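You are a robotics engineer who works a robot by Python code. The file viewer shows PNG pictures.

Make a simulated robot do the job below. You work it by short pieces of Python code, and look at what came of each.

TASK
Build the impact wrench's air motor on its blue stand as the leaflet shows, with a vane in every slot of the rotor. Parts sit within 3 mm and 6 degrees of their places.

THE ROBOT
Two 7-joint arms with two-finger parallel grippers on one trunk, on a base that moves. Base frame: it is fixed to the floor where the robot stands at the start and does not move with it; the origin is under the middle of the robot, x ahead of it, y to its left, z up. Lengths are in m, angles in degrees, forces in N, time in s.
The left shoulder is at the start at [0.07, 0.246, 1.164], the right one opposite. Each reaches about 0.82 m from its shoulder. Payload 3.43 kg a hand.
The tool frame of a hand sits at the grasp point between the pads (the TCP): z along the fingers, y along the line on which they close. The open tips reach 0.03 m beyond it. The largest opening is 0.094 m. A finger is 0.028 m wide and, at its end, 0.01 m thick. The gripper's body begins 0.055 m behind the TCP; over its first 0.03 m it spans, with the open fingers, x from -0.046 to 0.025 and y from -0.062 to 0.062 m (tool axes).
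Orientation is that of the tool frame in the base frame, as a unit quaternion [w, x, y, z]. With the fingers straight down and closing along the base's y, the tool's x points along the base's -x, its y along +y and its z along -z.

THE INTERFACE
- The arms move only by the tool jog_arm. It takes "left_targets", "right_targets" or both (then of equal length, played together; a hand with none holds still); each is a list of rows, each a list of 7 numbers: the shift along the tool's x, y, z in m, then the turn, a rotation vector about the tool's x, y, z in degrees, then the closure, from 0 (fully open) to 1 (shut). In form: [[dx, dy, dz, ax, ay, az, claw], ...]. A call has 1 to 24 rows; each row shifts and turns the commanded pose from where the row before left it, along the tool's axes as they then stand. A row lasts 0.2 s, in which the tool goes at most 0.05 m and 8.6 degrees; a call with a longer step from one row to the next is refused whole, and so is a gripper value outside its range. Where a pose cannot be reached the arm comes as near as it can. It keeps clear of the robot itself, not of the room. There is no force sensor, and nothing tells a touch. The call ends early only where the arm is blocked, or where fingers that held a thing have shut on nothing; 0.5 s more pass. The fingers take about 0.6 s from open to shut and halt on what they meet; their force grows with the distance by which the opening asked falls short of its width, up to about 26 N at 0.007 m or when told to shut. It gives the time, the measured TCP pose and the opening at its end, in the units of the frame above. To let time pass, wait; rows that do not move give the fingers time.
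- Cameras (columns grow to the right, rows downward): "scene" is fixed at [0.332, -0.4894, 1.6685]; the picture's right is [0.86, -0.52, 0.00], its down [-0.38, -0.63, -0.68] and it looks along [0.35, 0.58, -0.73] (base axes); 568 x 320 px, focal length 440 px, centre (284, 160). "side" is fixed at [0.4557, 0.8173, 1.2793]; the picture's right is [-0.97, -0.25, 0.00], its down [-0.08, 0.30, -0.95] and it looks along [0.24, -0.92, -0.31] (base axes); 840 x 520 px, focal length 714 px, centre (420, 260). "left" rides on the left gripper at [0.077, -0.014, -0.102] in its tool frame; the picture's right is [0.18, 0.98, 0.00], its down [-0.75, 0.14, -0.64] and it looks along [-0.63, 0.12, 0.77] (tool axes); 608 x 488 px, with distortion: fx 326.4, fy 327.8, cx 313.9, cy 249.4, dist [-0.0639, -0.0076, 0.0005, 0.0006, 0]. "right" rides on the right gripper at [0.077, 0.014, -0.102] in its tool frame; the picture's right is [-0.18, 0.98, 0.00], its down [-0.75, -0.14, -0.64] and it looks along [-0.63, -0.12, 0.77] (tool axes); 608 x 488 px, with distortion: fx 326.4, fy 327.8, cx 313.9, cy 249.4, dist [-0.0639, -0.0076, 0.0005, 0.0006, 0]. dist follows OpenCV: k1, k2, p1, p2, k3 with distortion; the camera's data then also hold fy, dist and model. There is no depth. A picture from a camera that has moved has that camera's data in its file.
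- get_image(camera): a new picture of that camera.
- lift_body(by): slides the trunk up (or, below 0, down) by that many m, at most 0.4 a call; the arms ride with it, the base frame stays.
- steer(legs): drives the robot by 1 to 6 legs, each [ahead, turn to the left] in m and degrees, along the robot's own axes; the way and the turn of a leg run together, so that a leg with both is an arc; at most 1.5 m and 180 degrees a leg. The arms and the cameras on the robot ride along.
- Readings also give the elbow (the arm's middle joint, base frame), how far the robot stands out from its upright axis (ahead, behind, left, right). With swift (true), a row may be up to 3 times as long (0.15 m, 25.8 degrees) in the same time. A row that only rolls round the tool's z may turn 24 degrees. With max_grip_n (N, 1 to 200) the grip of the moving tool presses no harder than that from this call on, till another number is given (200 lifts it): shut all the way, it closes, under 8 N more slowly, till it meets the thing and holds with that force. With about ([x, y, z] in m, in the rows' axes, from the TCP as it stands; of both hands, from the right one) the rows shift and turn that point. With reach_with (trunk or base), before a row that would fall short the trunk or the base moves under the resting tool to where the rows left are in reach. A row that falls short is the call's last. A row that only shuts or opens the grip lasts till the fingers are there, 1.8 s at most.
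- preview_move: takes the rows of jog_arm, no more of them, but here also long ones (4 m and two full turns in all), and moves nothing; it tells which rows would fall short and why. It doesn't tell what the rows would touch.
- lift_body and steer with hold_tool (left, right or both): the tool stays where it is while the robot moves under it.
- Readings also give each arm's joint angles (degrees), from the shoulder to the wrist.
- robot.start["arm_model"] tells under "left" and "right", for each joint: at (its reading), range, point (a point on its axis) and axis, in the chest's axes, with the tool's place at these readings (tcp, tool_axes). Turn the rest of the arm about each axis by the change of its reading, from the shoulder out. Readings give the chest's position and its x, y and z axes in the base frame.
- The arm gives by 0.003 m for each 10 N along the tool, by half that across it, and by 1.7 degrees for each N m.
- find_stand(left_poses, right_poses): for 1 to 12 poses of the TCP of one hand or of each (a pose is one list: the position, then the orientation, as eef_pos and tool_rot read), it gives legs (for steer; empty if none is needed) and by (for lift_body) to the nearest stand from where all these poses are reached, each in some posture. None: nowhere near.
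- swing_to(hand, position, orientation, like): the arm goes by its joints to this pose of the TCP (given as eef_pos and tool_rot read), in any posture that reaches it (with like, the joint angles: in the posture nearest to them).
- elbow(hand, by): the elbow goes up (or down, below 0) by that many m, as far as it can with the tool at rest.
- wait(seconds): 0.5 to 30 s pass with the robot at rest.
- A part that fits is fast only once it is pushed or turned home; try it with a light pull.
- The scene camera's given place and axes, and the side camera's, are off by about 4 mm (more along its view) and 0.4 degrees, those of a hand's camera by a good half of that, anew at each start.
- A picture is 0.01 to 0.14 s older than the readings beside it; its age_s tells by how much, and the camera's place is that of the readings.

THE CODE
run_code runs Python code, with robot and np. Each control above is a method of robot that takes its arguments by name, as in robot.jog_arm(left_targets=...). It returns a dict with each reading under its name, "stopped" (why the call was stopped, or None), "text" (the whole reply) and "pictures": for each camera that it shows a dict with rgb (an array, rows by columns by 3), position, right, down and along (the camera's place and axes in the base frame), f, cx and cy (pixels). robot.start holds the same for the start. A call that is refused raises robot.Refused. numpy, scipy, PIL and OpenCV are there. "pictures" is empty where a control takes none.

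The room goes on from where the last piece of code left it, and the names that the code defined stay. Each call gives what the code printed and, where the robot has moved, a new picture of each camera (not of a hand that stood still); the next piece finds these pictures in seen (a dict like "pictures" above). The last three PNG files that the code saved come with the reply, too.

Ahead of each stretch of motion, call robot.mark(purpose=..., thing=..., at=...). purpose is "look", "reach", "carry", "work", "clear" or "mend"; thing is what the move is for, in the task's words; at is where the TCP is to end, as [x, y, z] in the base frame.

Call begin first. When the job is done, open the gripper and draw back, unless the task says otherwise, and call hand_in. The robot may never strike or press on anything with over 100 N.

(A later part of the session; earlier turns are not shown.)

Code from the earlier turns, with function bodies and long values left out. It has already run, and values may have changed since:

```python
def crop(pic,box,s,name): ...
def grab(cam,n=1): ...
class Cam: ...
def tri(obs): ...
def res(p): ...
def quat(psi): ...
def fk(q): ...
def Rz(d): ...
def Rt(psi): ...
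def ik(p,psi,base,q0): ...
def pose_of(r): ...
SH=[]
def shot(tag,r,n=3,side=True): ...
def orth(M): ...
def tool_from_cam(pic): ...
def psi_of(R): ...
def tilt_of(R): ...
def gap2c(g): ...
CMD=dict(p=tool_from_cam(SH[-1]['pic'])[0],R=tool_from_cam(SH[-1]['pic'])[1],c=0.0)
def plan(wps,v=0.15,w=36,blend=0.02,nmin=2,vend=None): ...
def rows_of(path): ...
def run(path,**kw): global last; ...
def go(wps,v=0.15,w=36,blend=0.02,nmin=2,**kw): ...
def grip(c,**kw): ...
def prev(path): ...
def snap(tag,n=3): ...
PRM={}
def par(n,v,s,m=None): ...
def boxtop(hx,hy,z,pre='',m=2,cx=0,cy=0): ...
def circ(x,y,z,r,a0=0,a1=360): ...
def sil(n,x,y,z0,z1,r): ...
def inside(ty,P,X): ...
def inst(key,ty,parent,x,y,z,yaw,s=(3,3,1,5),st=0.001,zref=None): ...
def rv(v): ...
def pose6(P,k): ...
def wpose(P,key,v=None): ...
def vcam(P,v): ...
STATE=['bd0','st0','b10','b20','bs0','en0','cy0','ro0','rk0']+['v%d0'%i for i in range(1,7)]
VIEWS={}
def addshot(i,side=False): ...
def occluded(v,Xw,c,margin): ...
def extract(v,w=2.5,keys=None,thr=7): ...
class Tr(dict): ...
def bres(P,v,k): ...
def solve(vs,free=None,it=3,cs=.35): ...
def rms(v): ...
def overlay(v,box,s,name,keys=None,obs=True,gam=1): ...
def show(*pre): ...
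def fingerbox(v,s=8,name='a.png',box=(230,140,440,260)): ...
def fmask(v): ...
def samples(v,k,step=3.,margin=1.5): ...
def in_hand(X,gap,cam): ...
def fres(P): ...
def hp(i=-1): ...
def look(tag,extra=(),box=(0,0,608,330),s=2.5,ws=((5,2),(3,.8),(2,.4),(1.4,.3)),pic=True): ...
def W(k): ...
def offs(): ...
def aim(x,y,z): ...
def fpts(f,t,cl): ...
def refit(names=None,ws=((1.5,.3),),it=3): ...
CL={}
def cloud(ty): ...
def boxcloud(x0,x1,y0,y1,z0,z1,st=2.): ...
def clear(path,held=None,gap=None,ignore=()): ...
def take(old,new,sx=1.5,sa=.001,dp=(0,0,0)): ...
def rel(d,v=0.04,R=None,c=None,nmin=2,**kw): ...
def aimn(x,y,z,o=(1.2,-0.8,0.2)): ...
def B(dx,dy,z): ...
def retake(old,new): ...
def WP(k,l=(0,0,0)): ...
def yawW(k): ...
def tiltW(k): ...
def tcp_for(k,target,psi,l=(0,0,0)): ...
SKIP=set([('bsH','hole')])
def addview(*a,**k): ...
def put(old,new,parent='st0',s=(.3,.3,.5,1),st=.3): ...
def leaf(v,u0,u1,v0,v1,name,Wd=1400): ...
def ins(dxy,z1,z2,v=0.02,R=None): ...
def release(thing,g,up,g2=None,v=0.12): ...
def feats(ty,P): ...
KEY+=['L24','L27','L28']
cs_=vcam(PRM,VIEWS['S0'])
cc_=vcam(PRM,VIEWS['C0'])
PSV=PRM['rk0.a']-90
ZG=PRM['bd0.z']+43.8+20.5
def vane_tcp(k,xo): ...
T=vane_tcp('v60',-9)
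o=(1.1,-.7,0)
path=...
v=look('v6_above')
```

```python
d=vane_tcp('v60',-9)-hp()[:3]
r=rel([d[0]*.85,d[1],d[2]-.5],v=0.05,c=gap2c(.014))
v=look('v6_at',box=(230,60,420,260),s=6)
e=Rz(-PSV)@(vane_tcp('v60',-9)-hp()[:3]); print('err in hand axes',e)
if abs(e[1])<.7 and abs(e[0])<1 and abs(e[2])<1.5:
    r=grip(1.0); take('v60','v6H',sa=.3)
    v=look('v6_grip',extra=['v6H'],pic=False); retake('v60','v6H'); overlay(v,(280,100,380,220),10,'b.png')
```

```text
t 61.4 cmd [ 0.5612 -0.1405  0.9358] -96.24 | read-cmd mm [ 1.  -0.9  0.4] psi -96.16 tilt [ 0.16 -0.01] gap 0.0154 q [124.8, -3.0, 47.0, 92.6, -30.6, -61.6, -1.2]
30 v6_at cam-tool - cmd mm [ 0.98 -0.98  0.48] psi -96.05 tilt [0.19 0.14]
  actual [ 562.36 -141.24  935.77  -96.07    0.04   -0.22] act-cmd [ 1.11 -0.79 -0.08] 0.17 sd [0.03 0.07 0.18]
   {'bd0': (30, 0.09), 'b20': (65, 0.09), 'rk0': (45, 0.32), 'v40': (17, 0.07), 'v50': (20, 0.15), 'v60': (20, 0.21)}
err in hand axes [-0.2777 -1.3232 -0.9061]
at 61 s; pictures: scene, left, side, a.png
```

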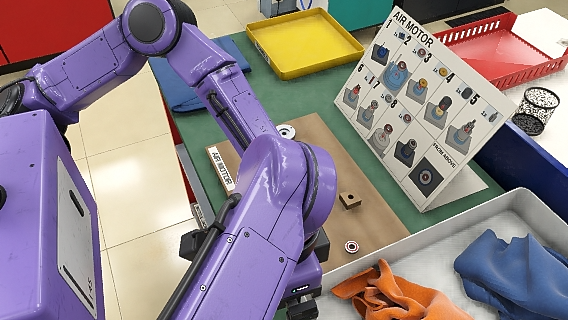

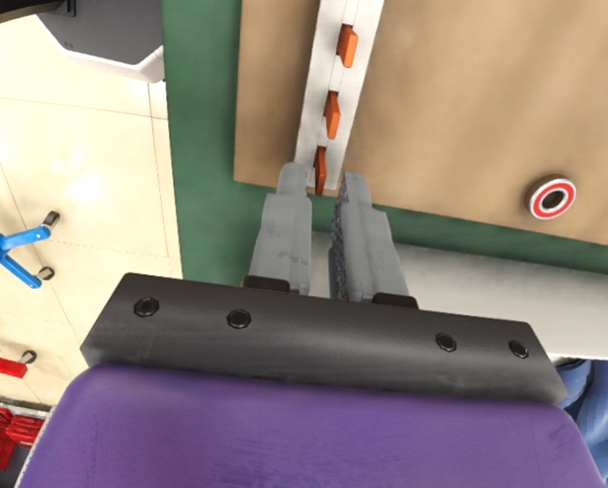

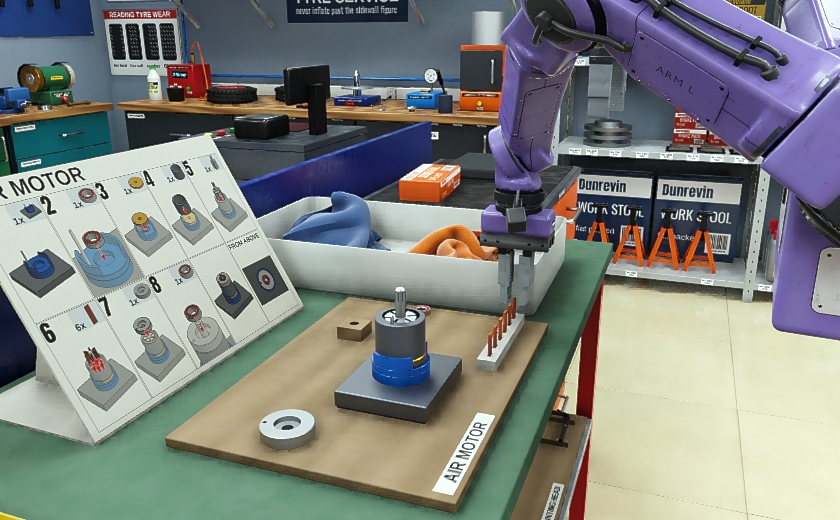

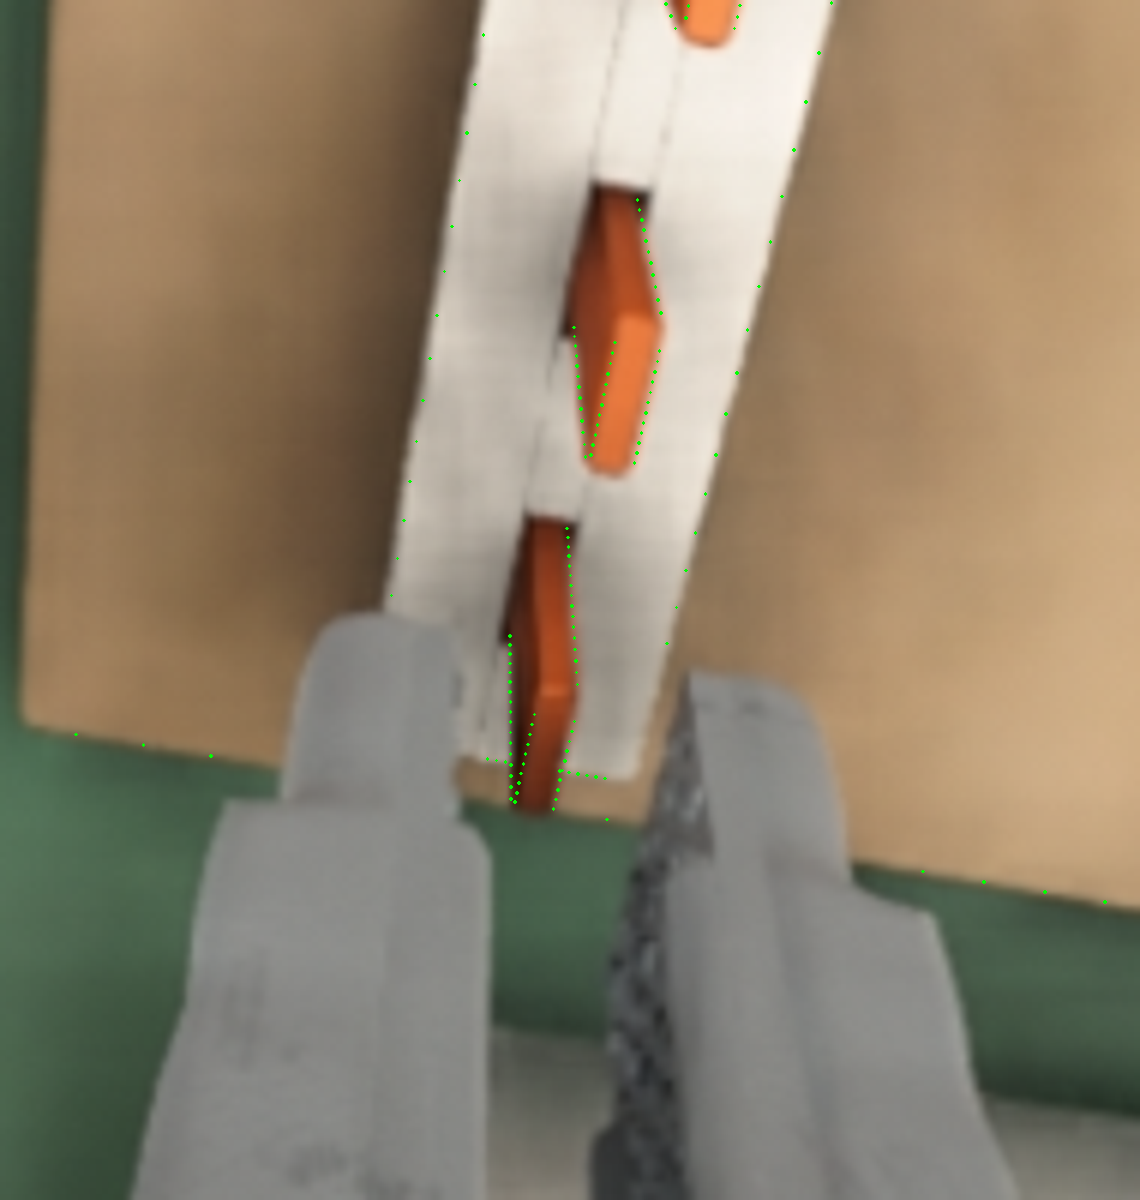

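```python
d=vane_tcp('v60',-9)-hp()[:3]; p=CMD['p']+np.array([d[0],d[1]*.5,-.5])/1000
r=run([(p,CMD['R'],CMD['c']),(p,CMD['R'],CMD['c']),(p,CMD['R'],1.0)]); take('v60','v6H',sa=.3)
v=look('v6_grip',extra=['v6H'],pic=False); retake('v60','v6H'); overlay(v,(280,100,380,220),10,'b.png')
```

```text
t 62.5 cmd [ 0.56   -0.1402  0.9353] -96.24 | read-cmd mm [ 1.  -0.6  0.4] psi -96.16 tilt [ 0.16 -0.01] gap 0.0023 q [125.0, -3.0, 47.0, 93.1, -30.7, -61.4, -1.0]
in hand [ -9.14    -0.234  -64.5155] 179.4744292134572
31 v6_grip cam-tool - cmd mm [2.16 0.74 0.27] psi -96.02 tilt [0.27 0.15]
  actual [ 560.65 -140.4   935.28  -96.08    0.04   -0.25] act-cmd [ 0.68 -0.15 -0.07] 0.15 sd [0.04 0.07 0.19]
   {'bd0': (32, 0.11), 'b20': (64, 0.1), 'rk0': (41, 0.16), 'v40': (18, 0.08), 'v50': (22, 0.12), 'v6H': (5, 0.14)}
v6H {'x': ((-9.35), 0.72), 'y': ((0.01), 0.14), 'z': ((-64.52), 0.3), 'a': ((179.47), 0.3), 'rx': ((0.07), 0.28), 'ry': ((0.02), 0.3)}
expected [ -8.5451   0.2169 -64.5275]
v6H {'x': ((-8.86), 0.63), 'y': ((0.01), 0.14), 'z': ((-64.53), 0.2), 'a': ((179.47), 0.3), 'rx': ((-0.22), 0.2), 'ry': ((-0.05), 0.3)}
at 63 s; pictures: scene, left, side, b.png
```

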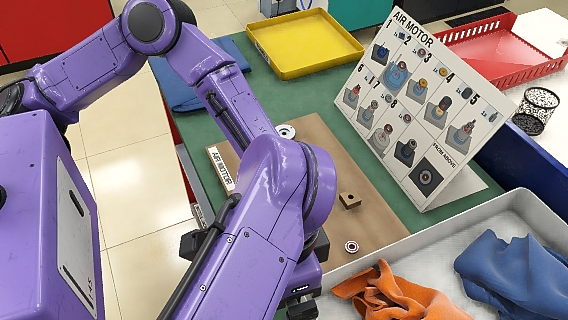

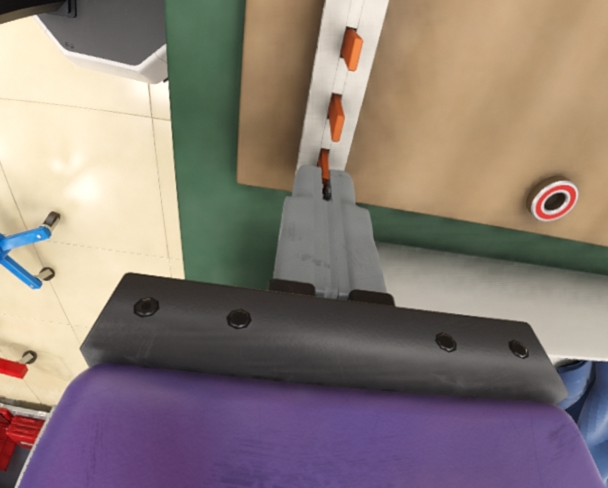

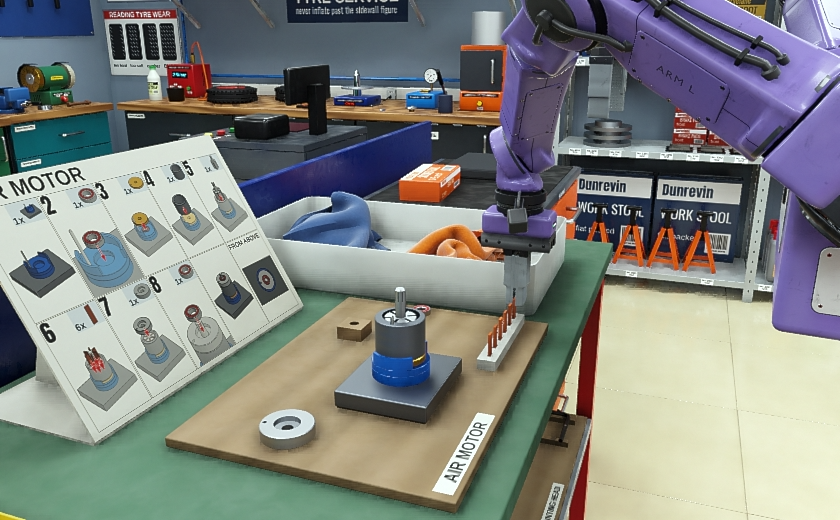

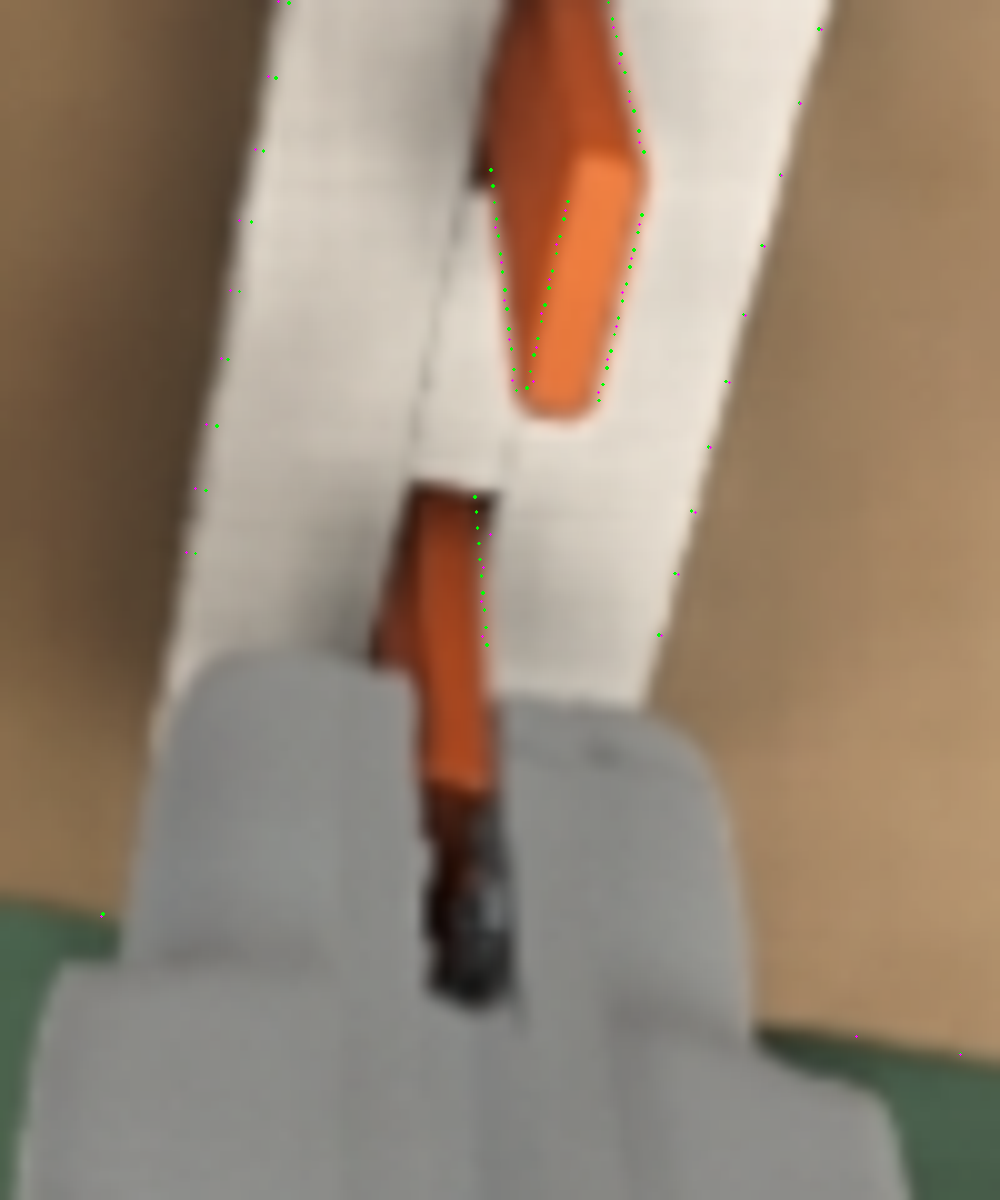

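```python
def take_vane(old,new):
    i=len(SH)-1; Rh,th=pose6(PRM,'h%d'%i); R,t=wpose(PRM,old); tl=Rh.T@(t-th); zl=Rh.T@R[:,2]
    inst(new,'va','H',tl[0],.12,tl[2],180,s=(.2,.12,.15,.2),st=.15); par(new+'.ry',np.degrees(zl[0]),.2); print('vane in hand',tl)
    if old in STATE: STATE[STATE.index(old)]=new
take_vane('v60','v6H')
def slot(ang,rr):
    a0=yawW('ro1'); k=round((ang-a0)/60); a=np.radians(60*k)
    return WP('ro1',(rr*np.cos(a),rr*np.sin(a),PRM['ro.h'])),a0+60*k
OFF=np.array([1.15,-.6,-.1])
def soft(path,dz=(5,3,1.5,.5)):
    p,R,c=path[-1]; out=list(path)
    for d in dz: p=p-[0,0,d/1000]; out.append((p,R,c))
    return out
def carry_vane(k,ang,rr,hover=3):
    P_,a=slot(ang,rr); ps=a if PRM[k+'.x']<0 else a-180
    T=tcp_for(k,P_+[0,0,hover],ps); p0=CMD['p']*1000+OFF; out=Rz(a)@[1,0,0]; S=W('st0')
    u=(p0-T)*[1,1,0]; u/=np.linalg.norm(u)
    wps=[(aimn(p0[0],p0[1],p0[2]+52,OFF),None,None)]
    if out@u>0.2: wps+=[(aimn(*(T+45*u+[0,0,22]),OFF),ps+(PSV-ps)*.2,None),(aimn(*(T+[0,0,16]),OFF),ps,None)]
    else: wps+=[(aimn(*(T+40*u+30*out+[0,0,28]),OFF),ps+(PSV-ps)*.2,None),(aimn(*(T+8*out+[0,0,28]),OFF),ps,None),(aimn(*(T+[0,0,16]),OFF),ps,None)]
    wps+=[(aimn(*(T+[0,0,10]),OFF),ps,None)]
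    path=soft(plan(wps,v=0.16,w=40,blend=.012)); print('target',T,ps)
    return path,T
def verr(k,ang,rr):
    P_,a=slot(ang,rr); e=W(k)-P_; l=Rz(-a)@e
    print('  vane-slot world',np.round(e,2),'radial/tangential/z',np.round(l,2),'yaw',round((yawW(k)-a+90)%180-90,2),'tilt',tiltW(k)); return e,l
path,T=carry_vane('v6H',-96,14); clear(path,'v6H',gap=3); prev(path)
robot.mark(purpose='carry',thing='vane',at=[T[0]/1e3,T[1]/1e3,0.999])
r=run(path)
v=look('v6_over',box=(250,60,390,220),s=8); verr('v6H',-96,14)
overlay(VIEWS['S32'],(370,255,435,335),14,'b.png',keys=['v6H','ro1'])
```

```text
vane in hand [ -8.5451   0.2169 -64.5275]
target [ 663.4106   65.8661 1032.1651] -96.26348244270474
clearance 16 0.3h-rk0 0.4h-rk0 13.9h-v50 15.2h-v50 - - - - - 22.5h-cy1 6.2h-ro1 3.8h-ro1 3.8h-ro1 3.8h-ro1 3.8h-ro1 3.6h-ro1
16 every row is in reach
t 65.9 cmd [0.6623 0.0665 1.0323] -96.26 | read-cmd mm [ 2.  -1.5 -0.6] psi -96.16 tilt [0. 0.] gap 0.0023 q [137.5, 32.3, 39.2, 101.2, -30.3, -79.1, -18.8]
32 v6_over cam-tool - cmd mm [-0.44 -2.08 -0.47] psi -96.24 tilt [ 0.1  -0.06]
  actual [ 662.72   65.85 1032.23  -96.17   -0.07   -0.09] act-cmd [ 0.46 -0.62 -0.04] 0.09 sd [0.05 0.06 0.1 ]
   {'bd0': (42, 0.12), 'st0': (161, 0.1), 'cy1': (85, 0.2), 'ro1': (81, 0.15), 'rk0': (66, 0.09), 'v10': (18, 0.16), 'v20': (18, 0.11), 'v30': (18, 0.06), 'v40': (11, 0.04), 'v6H': (2, 0.36)}
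  vane-slot world [-0.6  -0.09  3.05] radial/tangential/z [ 0.16 -0.59  3.05] yaw 0.09 tilt [-0.08  0.13]
at 66 s; pictures: scene, left, side, a.png, b.png
```

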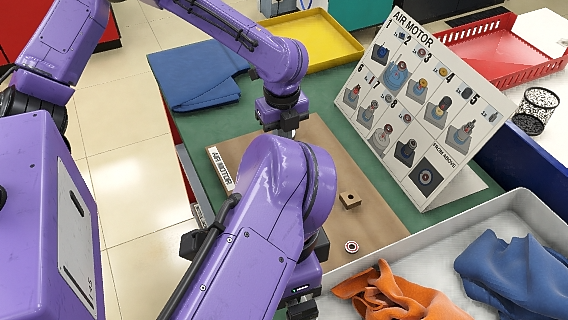

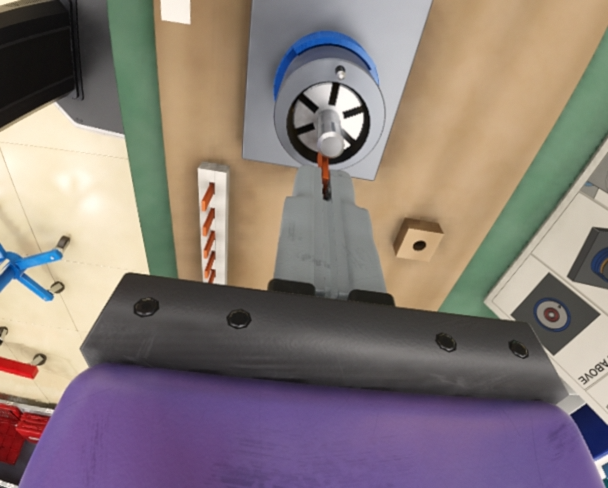

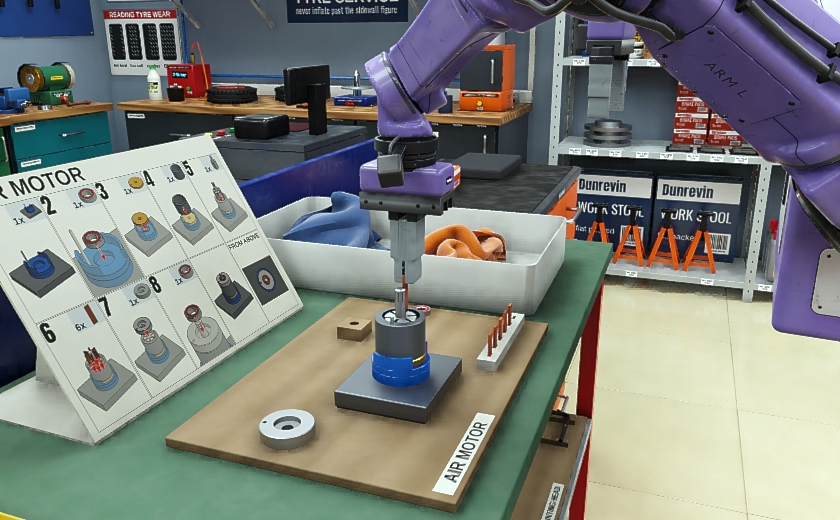

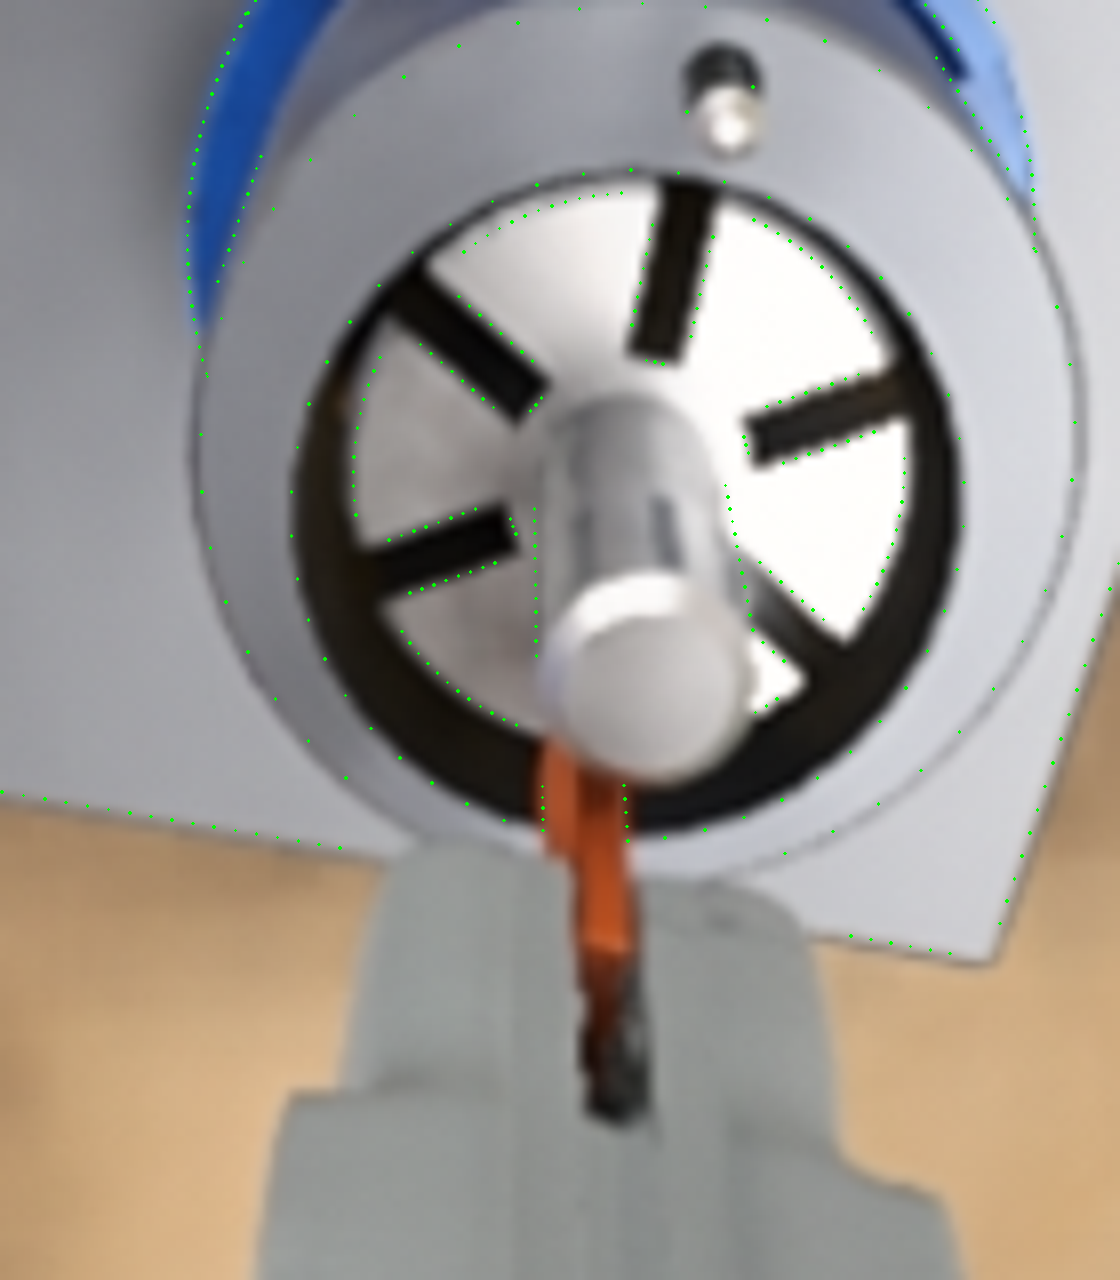

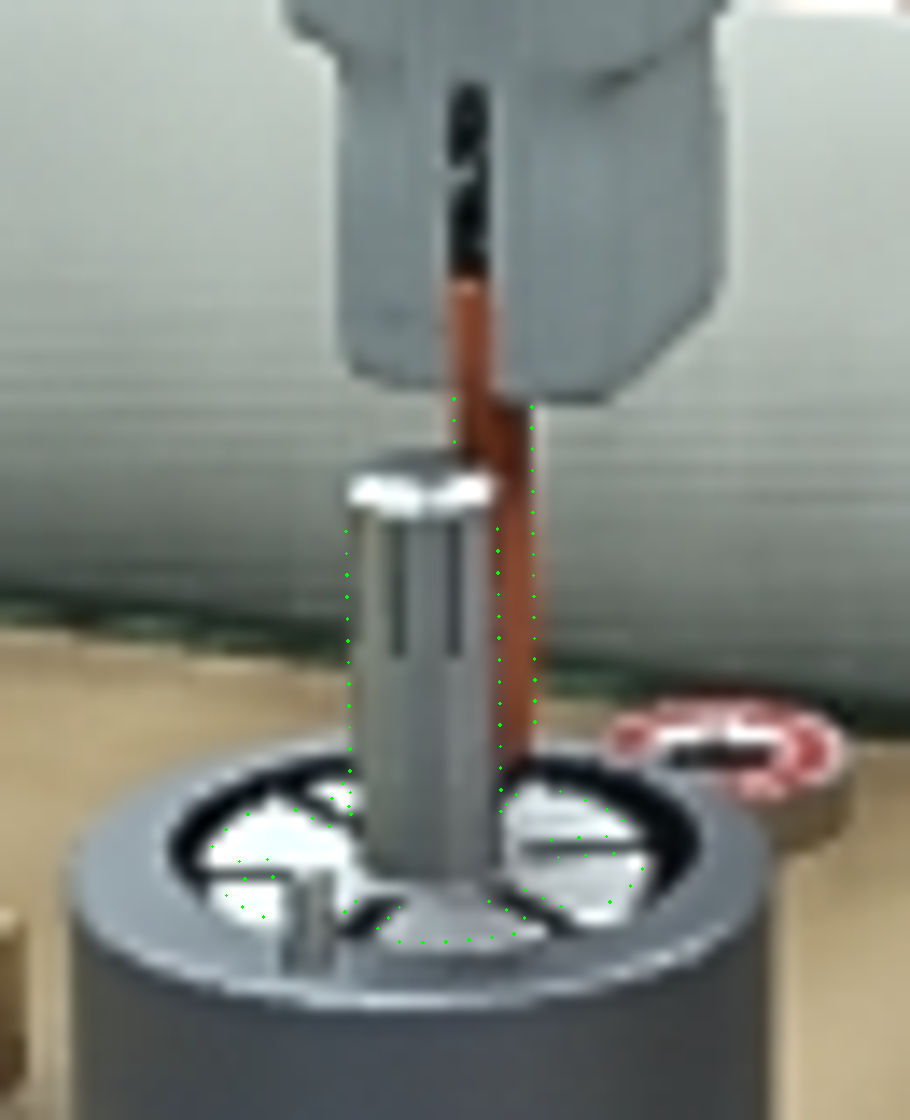

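```python
def nudge(d,n=2):
    p=CMD['p']+np.array(d)/1000; p0=CMD['p'].copy()
    return run([(np.r_[p[:2],p0[2]+(p[2]-p0[2])*(i+1)/n],CMD['R'],CMD['c']) for i in range(n)])
r=nudge([0.4,0,-1.8])
v=look('v6_mouth',pic=False); e,l=verr('v6H',-96,14)
```

```text
t 66.4 cmd [0.6627 0.0665 1.0305] -96.26 | read-cmd mm [ 1.1 -0.3 -0.1] psi -96.32 tilt [0.09 0.08] gap 0.0023 q [137.4, 32.3, 39.2, 101.2, -30.4, -78.9, -18.9]
33 v6_mouth cam-tool - cmd mm [ 0.45 -0.9   0.28] psi -96.1 tilt [ 0.04 -0.03]
  actual [ 662.7    65.8  1031.19  -96.15   -0.08   -0.08] act-cmd [ 0.04 -0.66  0.72] 0.11 sd [0.05 0.05 0.1 ]
   {'bd0': (42, 0.11), 'st0': (161, 0.08), 'cy1': (85, 0.2), 'ro1': (80, 0.13), 'rk0': (65, 0.11), 'v10': (18, 0.12), 'v20': (18, 0.08), 'v30': (18, 0.11), 'v40': (11, 0.08), 'v6H': (2, 0.37)}
  vane-slot world [-0.64 -0.16  2.01] radial/tangential/z [ 0.22 -0.62  2.01] yaw 0.11 tilt [-0.07  0.15]
at 66 s; pictures: scene, side
```

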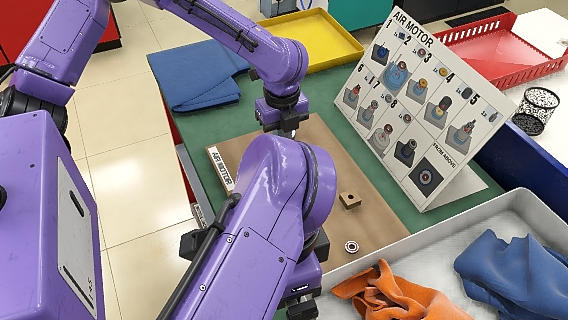

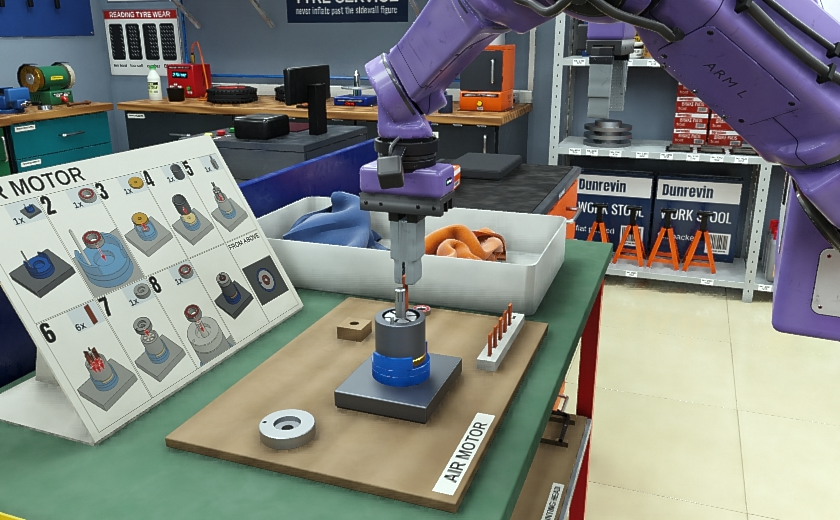

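```python
r=nudge([0.0,0,-0.6],n=3)
v=look('v6_mouth',pic=False); e,l=verr('v6H',-96,14)
```

```text
t 67.0 cmd [0.6627 0.0665 1.0299] -96.26 | read-cmd mm [ 0.6  0.  -0.4] psi -96.32 tilt [0.09 0.08] gap 0.0023 q [137.2, 32.2, 39.1, 101.2, -30.5, -78.8, -18.9]
34 v6_mouth cam-tool - cmd mm [ 0.46 -0.12  0.13] psi -96.01 tilt [0.04 0.01]
  actual [ 662.96   65.73 1029.94  -96.14   -0.08   -0.08] act-cmd [ 0.3  -0.74  0.08] 0.12 sd [0.04 0.05 0.1 ]
   {'bd0': (42, 0.07), 'st0': (160, 0.08), 'cy1': (82, 0.18), 'ro1': (82, 0.12), 'rk0': (65, 0.11), 'v10': (18, 0.14), 'v20': (18, 0.05), 'v30': (18, 0.11), 'v40': (10, 0.08)}
  vane-slot world [-0.38 -0.22  0.77] radial/tangential/z [ 0.26 -0.35  0.77] yaw 0.12 tilt [-0.07  0.14]
at 67 s; pictures: scene, side
```

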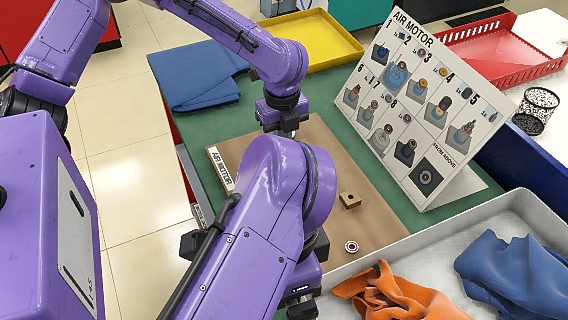

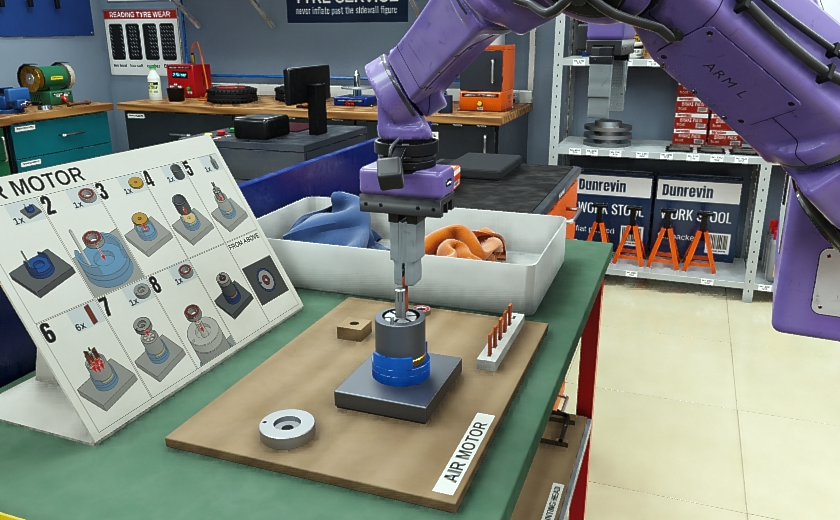

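```python
r=nudge([0.05,0,-5],n=3)
v=look('v6_in',box=(250,60,390,220),s=8); e,l=verr('v6H',-96,14)
```

```text
t 68.0 cmd [0.6627 0.0665 1.0249] -96.26 | read-cmd mm [0.7 0.  0.3] psi -96.32 tilt [0.09 0.08] gap 0.0023 q [136.8, 32.2, 38.9, 101.3, -31.1, -78.0, -19.0]
35 v6_in cam-tool - cmd mm [ 0.23 -0.62 -0.63] psi -96.09 tilt [ 0.11 -0.09]
  actual [ 662.99   66.19 1025.07  -96.18   -0.09   -0.04] act-cmd [ 0.28 -0.27  0.21] 0.09 sd [0.04 0.05 0.09]
   {'bd0': (41, 0.13), 'st0': (164, 0.08), 'cy1': (76, 0.19), 'ro1': (76, 0.13), 'rk0': (58, 0.11), 'v10': (18, 0.13), 'v20': (18, 0.11), 'v30': (18, 0.14), 'v40': (8, 0.07)}
  vane-slot world [-0.39  0.23 -4.1 ] radial/tangential/z [-0.19 -0.41 -4.1 ] yaw 0.09 tilt [-0.03  0.15]
at 68 s; pictures: scene, left, side, a.png
```

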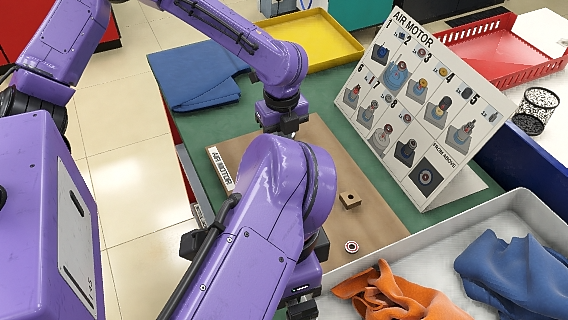

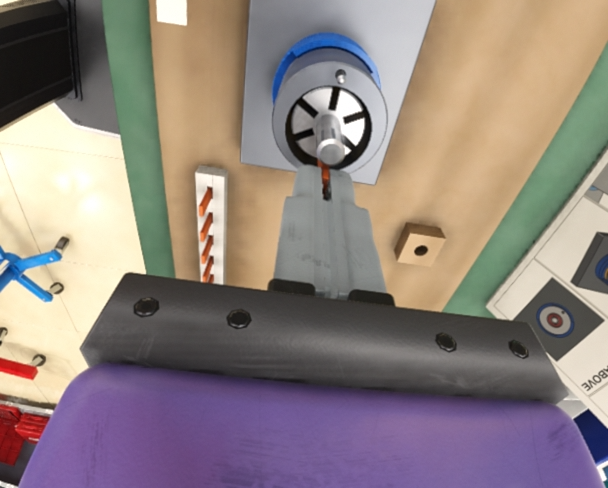

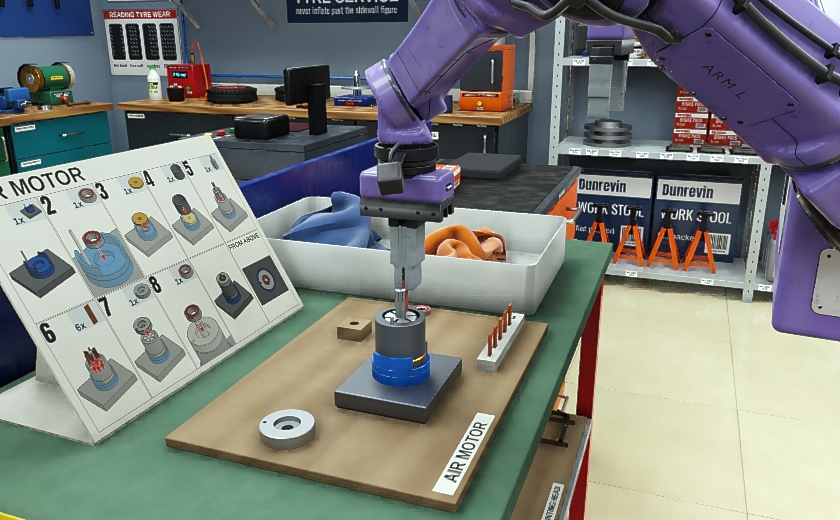

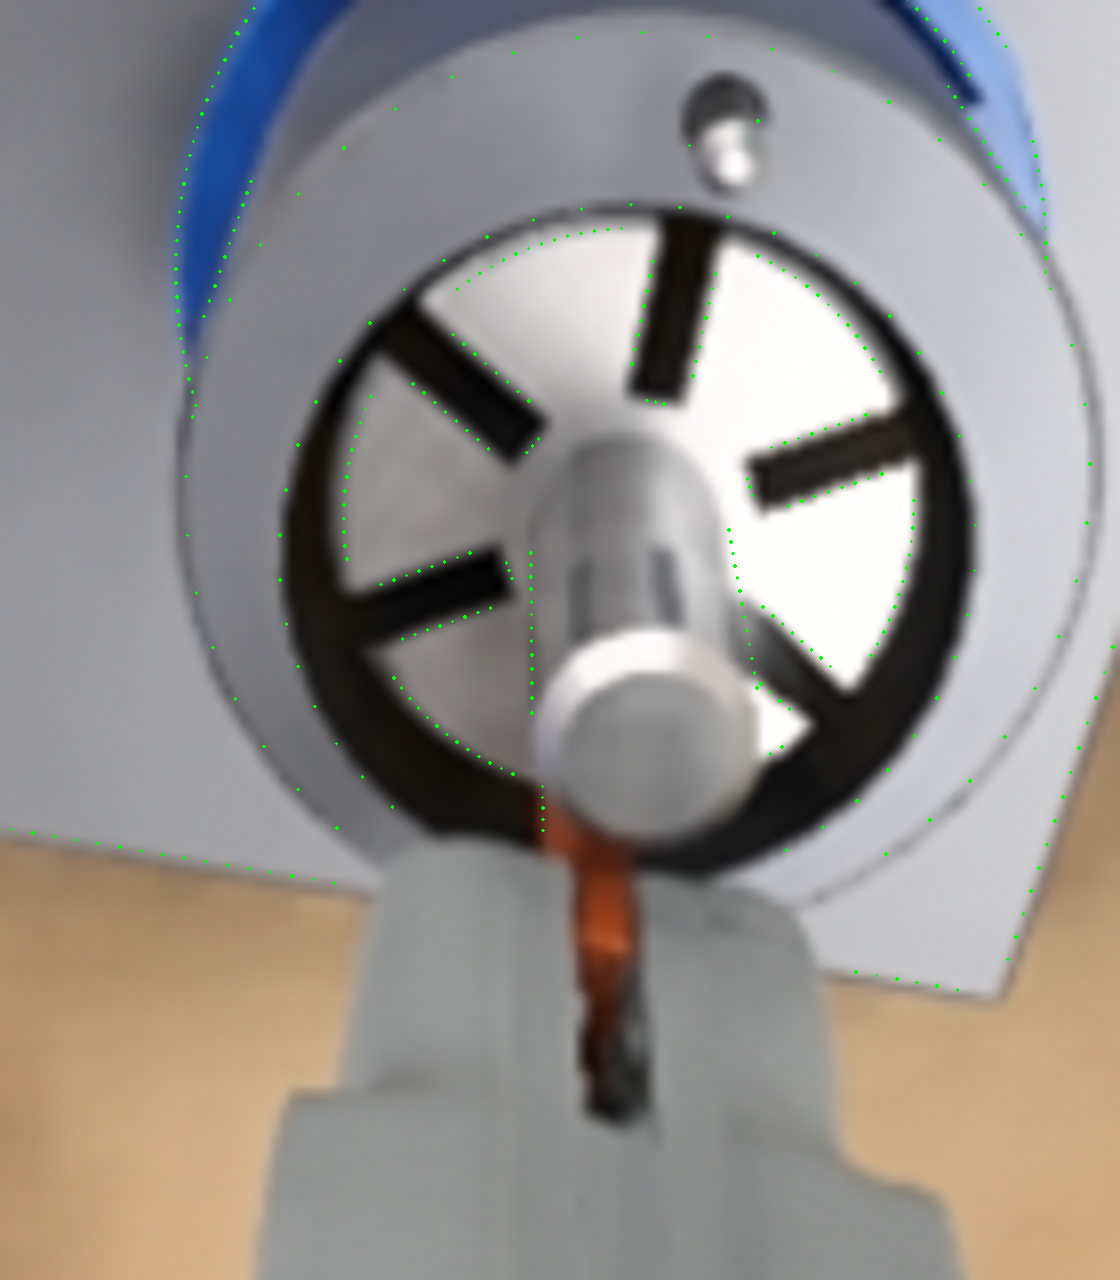

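```python
ZC=WP('cy1',(0,0,PRM['cy.h']))[2]
r=ins((0.15,-.2),5,hp()[2]-(ZC+33.3),v=0.04)
v=look('v6_down',pic=False); e,l=verr('v6H',-96,14)
overlay(v,(250,60,390,240),6,'b.png',obs=False)
if abs(offs()[2])<1.5:
    STATE.remove('v6H')
    r=release('vane',14,40)
    v=look('v6_clear',extra=['ro1'],box=(250,40,390,200),s=8)
    crop(SH[-1]['side'],(365,260,440,345),12,'c.png')
```

```text
t 69.6 cmd [0.6629 0.0663 0.9978] -96.26 | read-cmd mm [-0.5 -1.1 -0.4] psi -96.32 tilt [0.09 0.08] gap 0.0023 q [134.1, 31.6, 37.8, 101.8, -34.5, -73.7, -19.6]
36 v6_down cam-tool - cmd mm [-0.78 -0.56 -0.66] psi -96.08 tilt [ 0.07 -0.06]
  actual [663.23  65.89 997.16 -96.19  -0.04  -0.04] act-cmd [ 0.37 -0.37 -0.69] 0.07 sd [0.03 0.04 0.08]
   {'bd0': (36, 0.19), 'st0': (167, 0.11), 'cy1': (77, 0.19), 'ro1': (83, 0.12), 'rk0': (42, 0.09), 'v10': (20, 0.14), 'v20': (20, 0.14), 'v30': (9, 0.09)}
  vane-slot world [ -0.15  -0.02 -32.01] radial/tangential/z [  0.04  -0.15 -32.01] yaw 0.07 tilt [-0.03  0.11]
t 71.2 cmd [0.6629 0.0663 1.0378] -96.26 | read-cmd mm [ 0.5 -0.7 -1.7] psi -96.32 tilt [0.09 0.08] gap 0.0141 q [138.6, 31.8, 38.4, 101.1, -29.1, -79.0, -19.6]
37 v6_clear cam-tool - cmd mm [-0.21  0.75 -1.6 ] psi -96.03 tilt [0.12 0.05]
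  actual [ 662.6    66.54 1036.37  -96.17   -0.02   -0.1 ] act-cmd [-0.26  0.27 -1.48] 0.09 sd [0.08 0.09 0.11]
   {'bd0': (45, 0.14), 'st0': (155, 0.11), 'cy1': (90, 0.19), 'ro1': (81, 0.14), 'rk0': (67, 0.11), 'v10': (18, 0.13), 'v20': (18, 0.07), 'v30': (18, 0.09), 'v40': (16, 0.09)}
ro1 {'x': ((-0.42), 0.09), 'y': ((0.16), 0.11), 'z': ((50.76), 0.23), 'a': ((29.88), 0.12), 'rx': ((-0.03), 0.1), 'ry': ((-0.04), 0.1)}
at 71 s; pictures: scene, left, side, b.png, a.png, c.png
```

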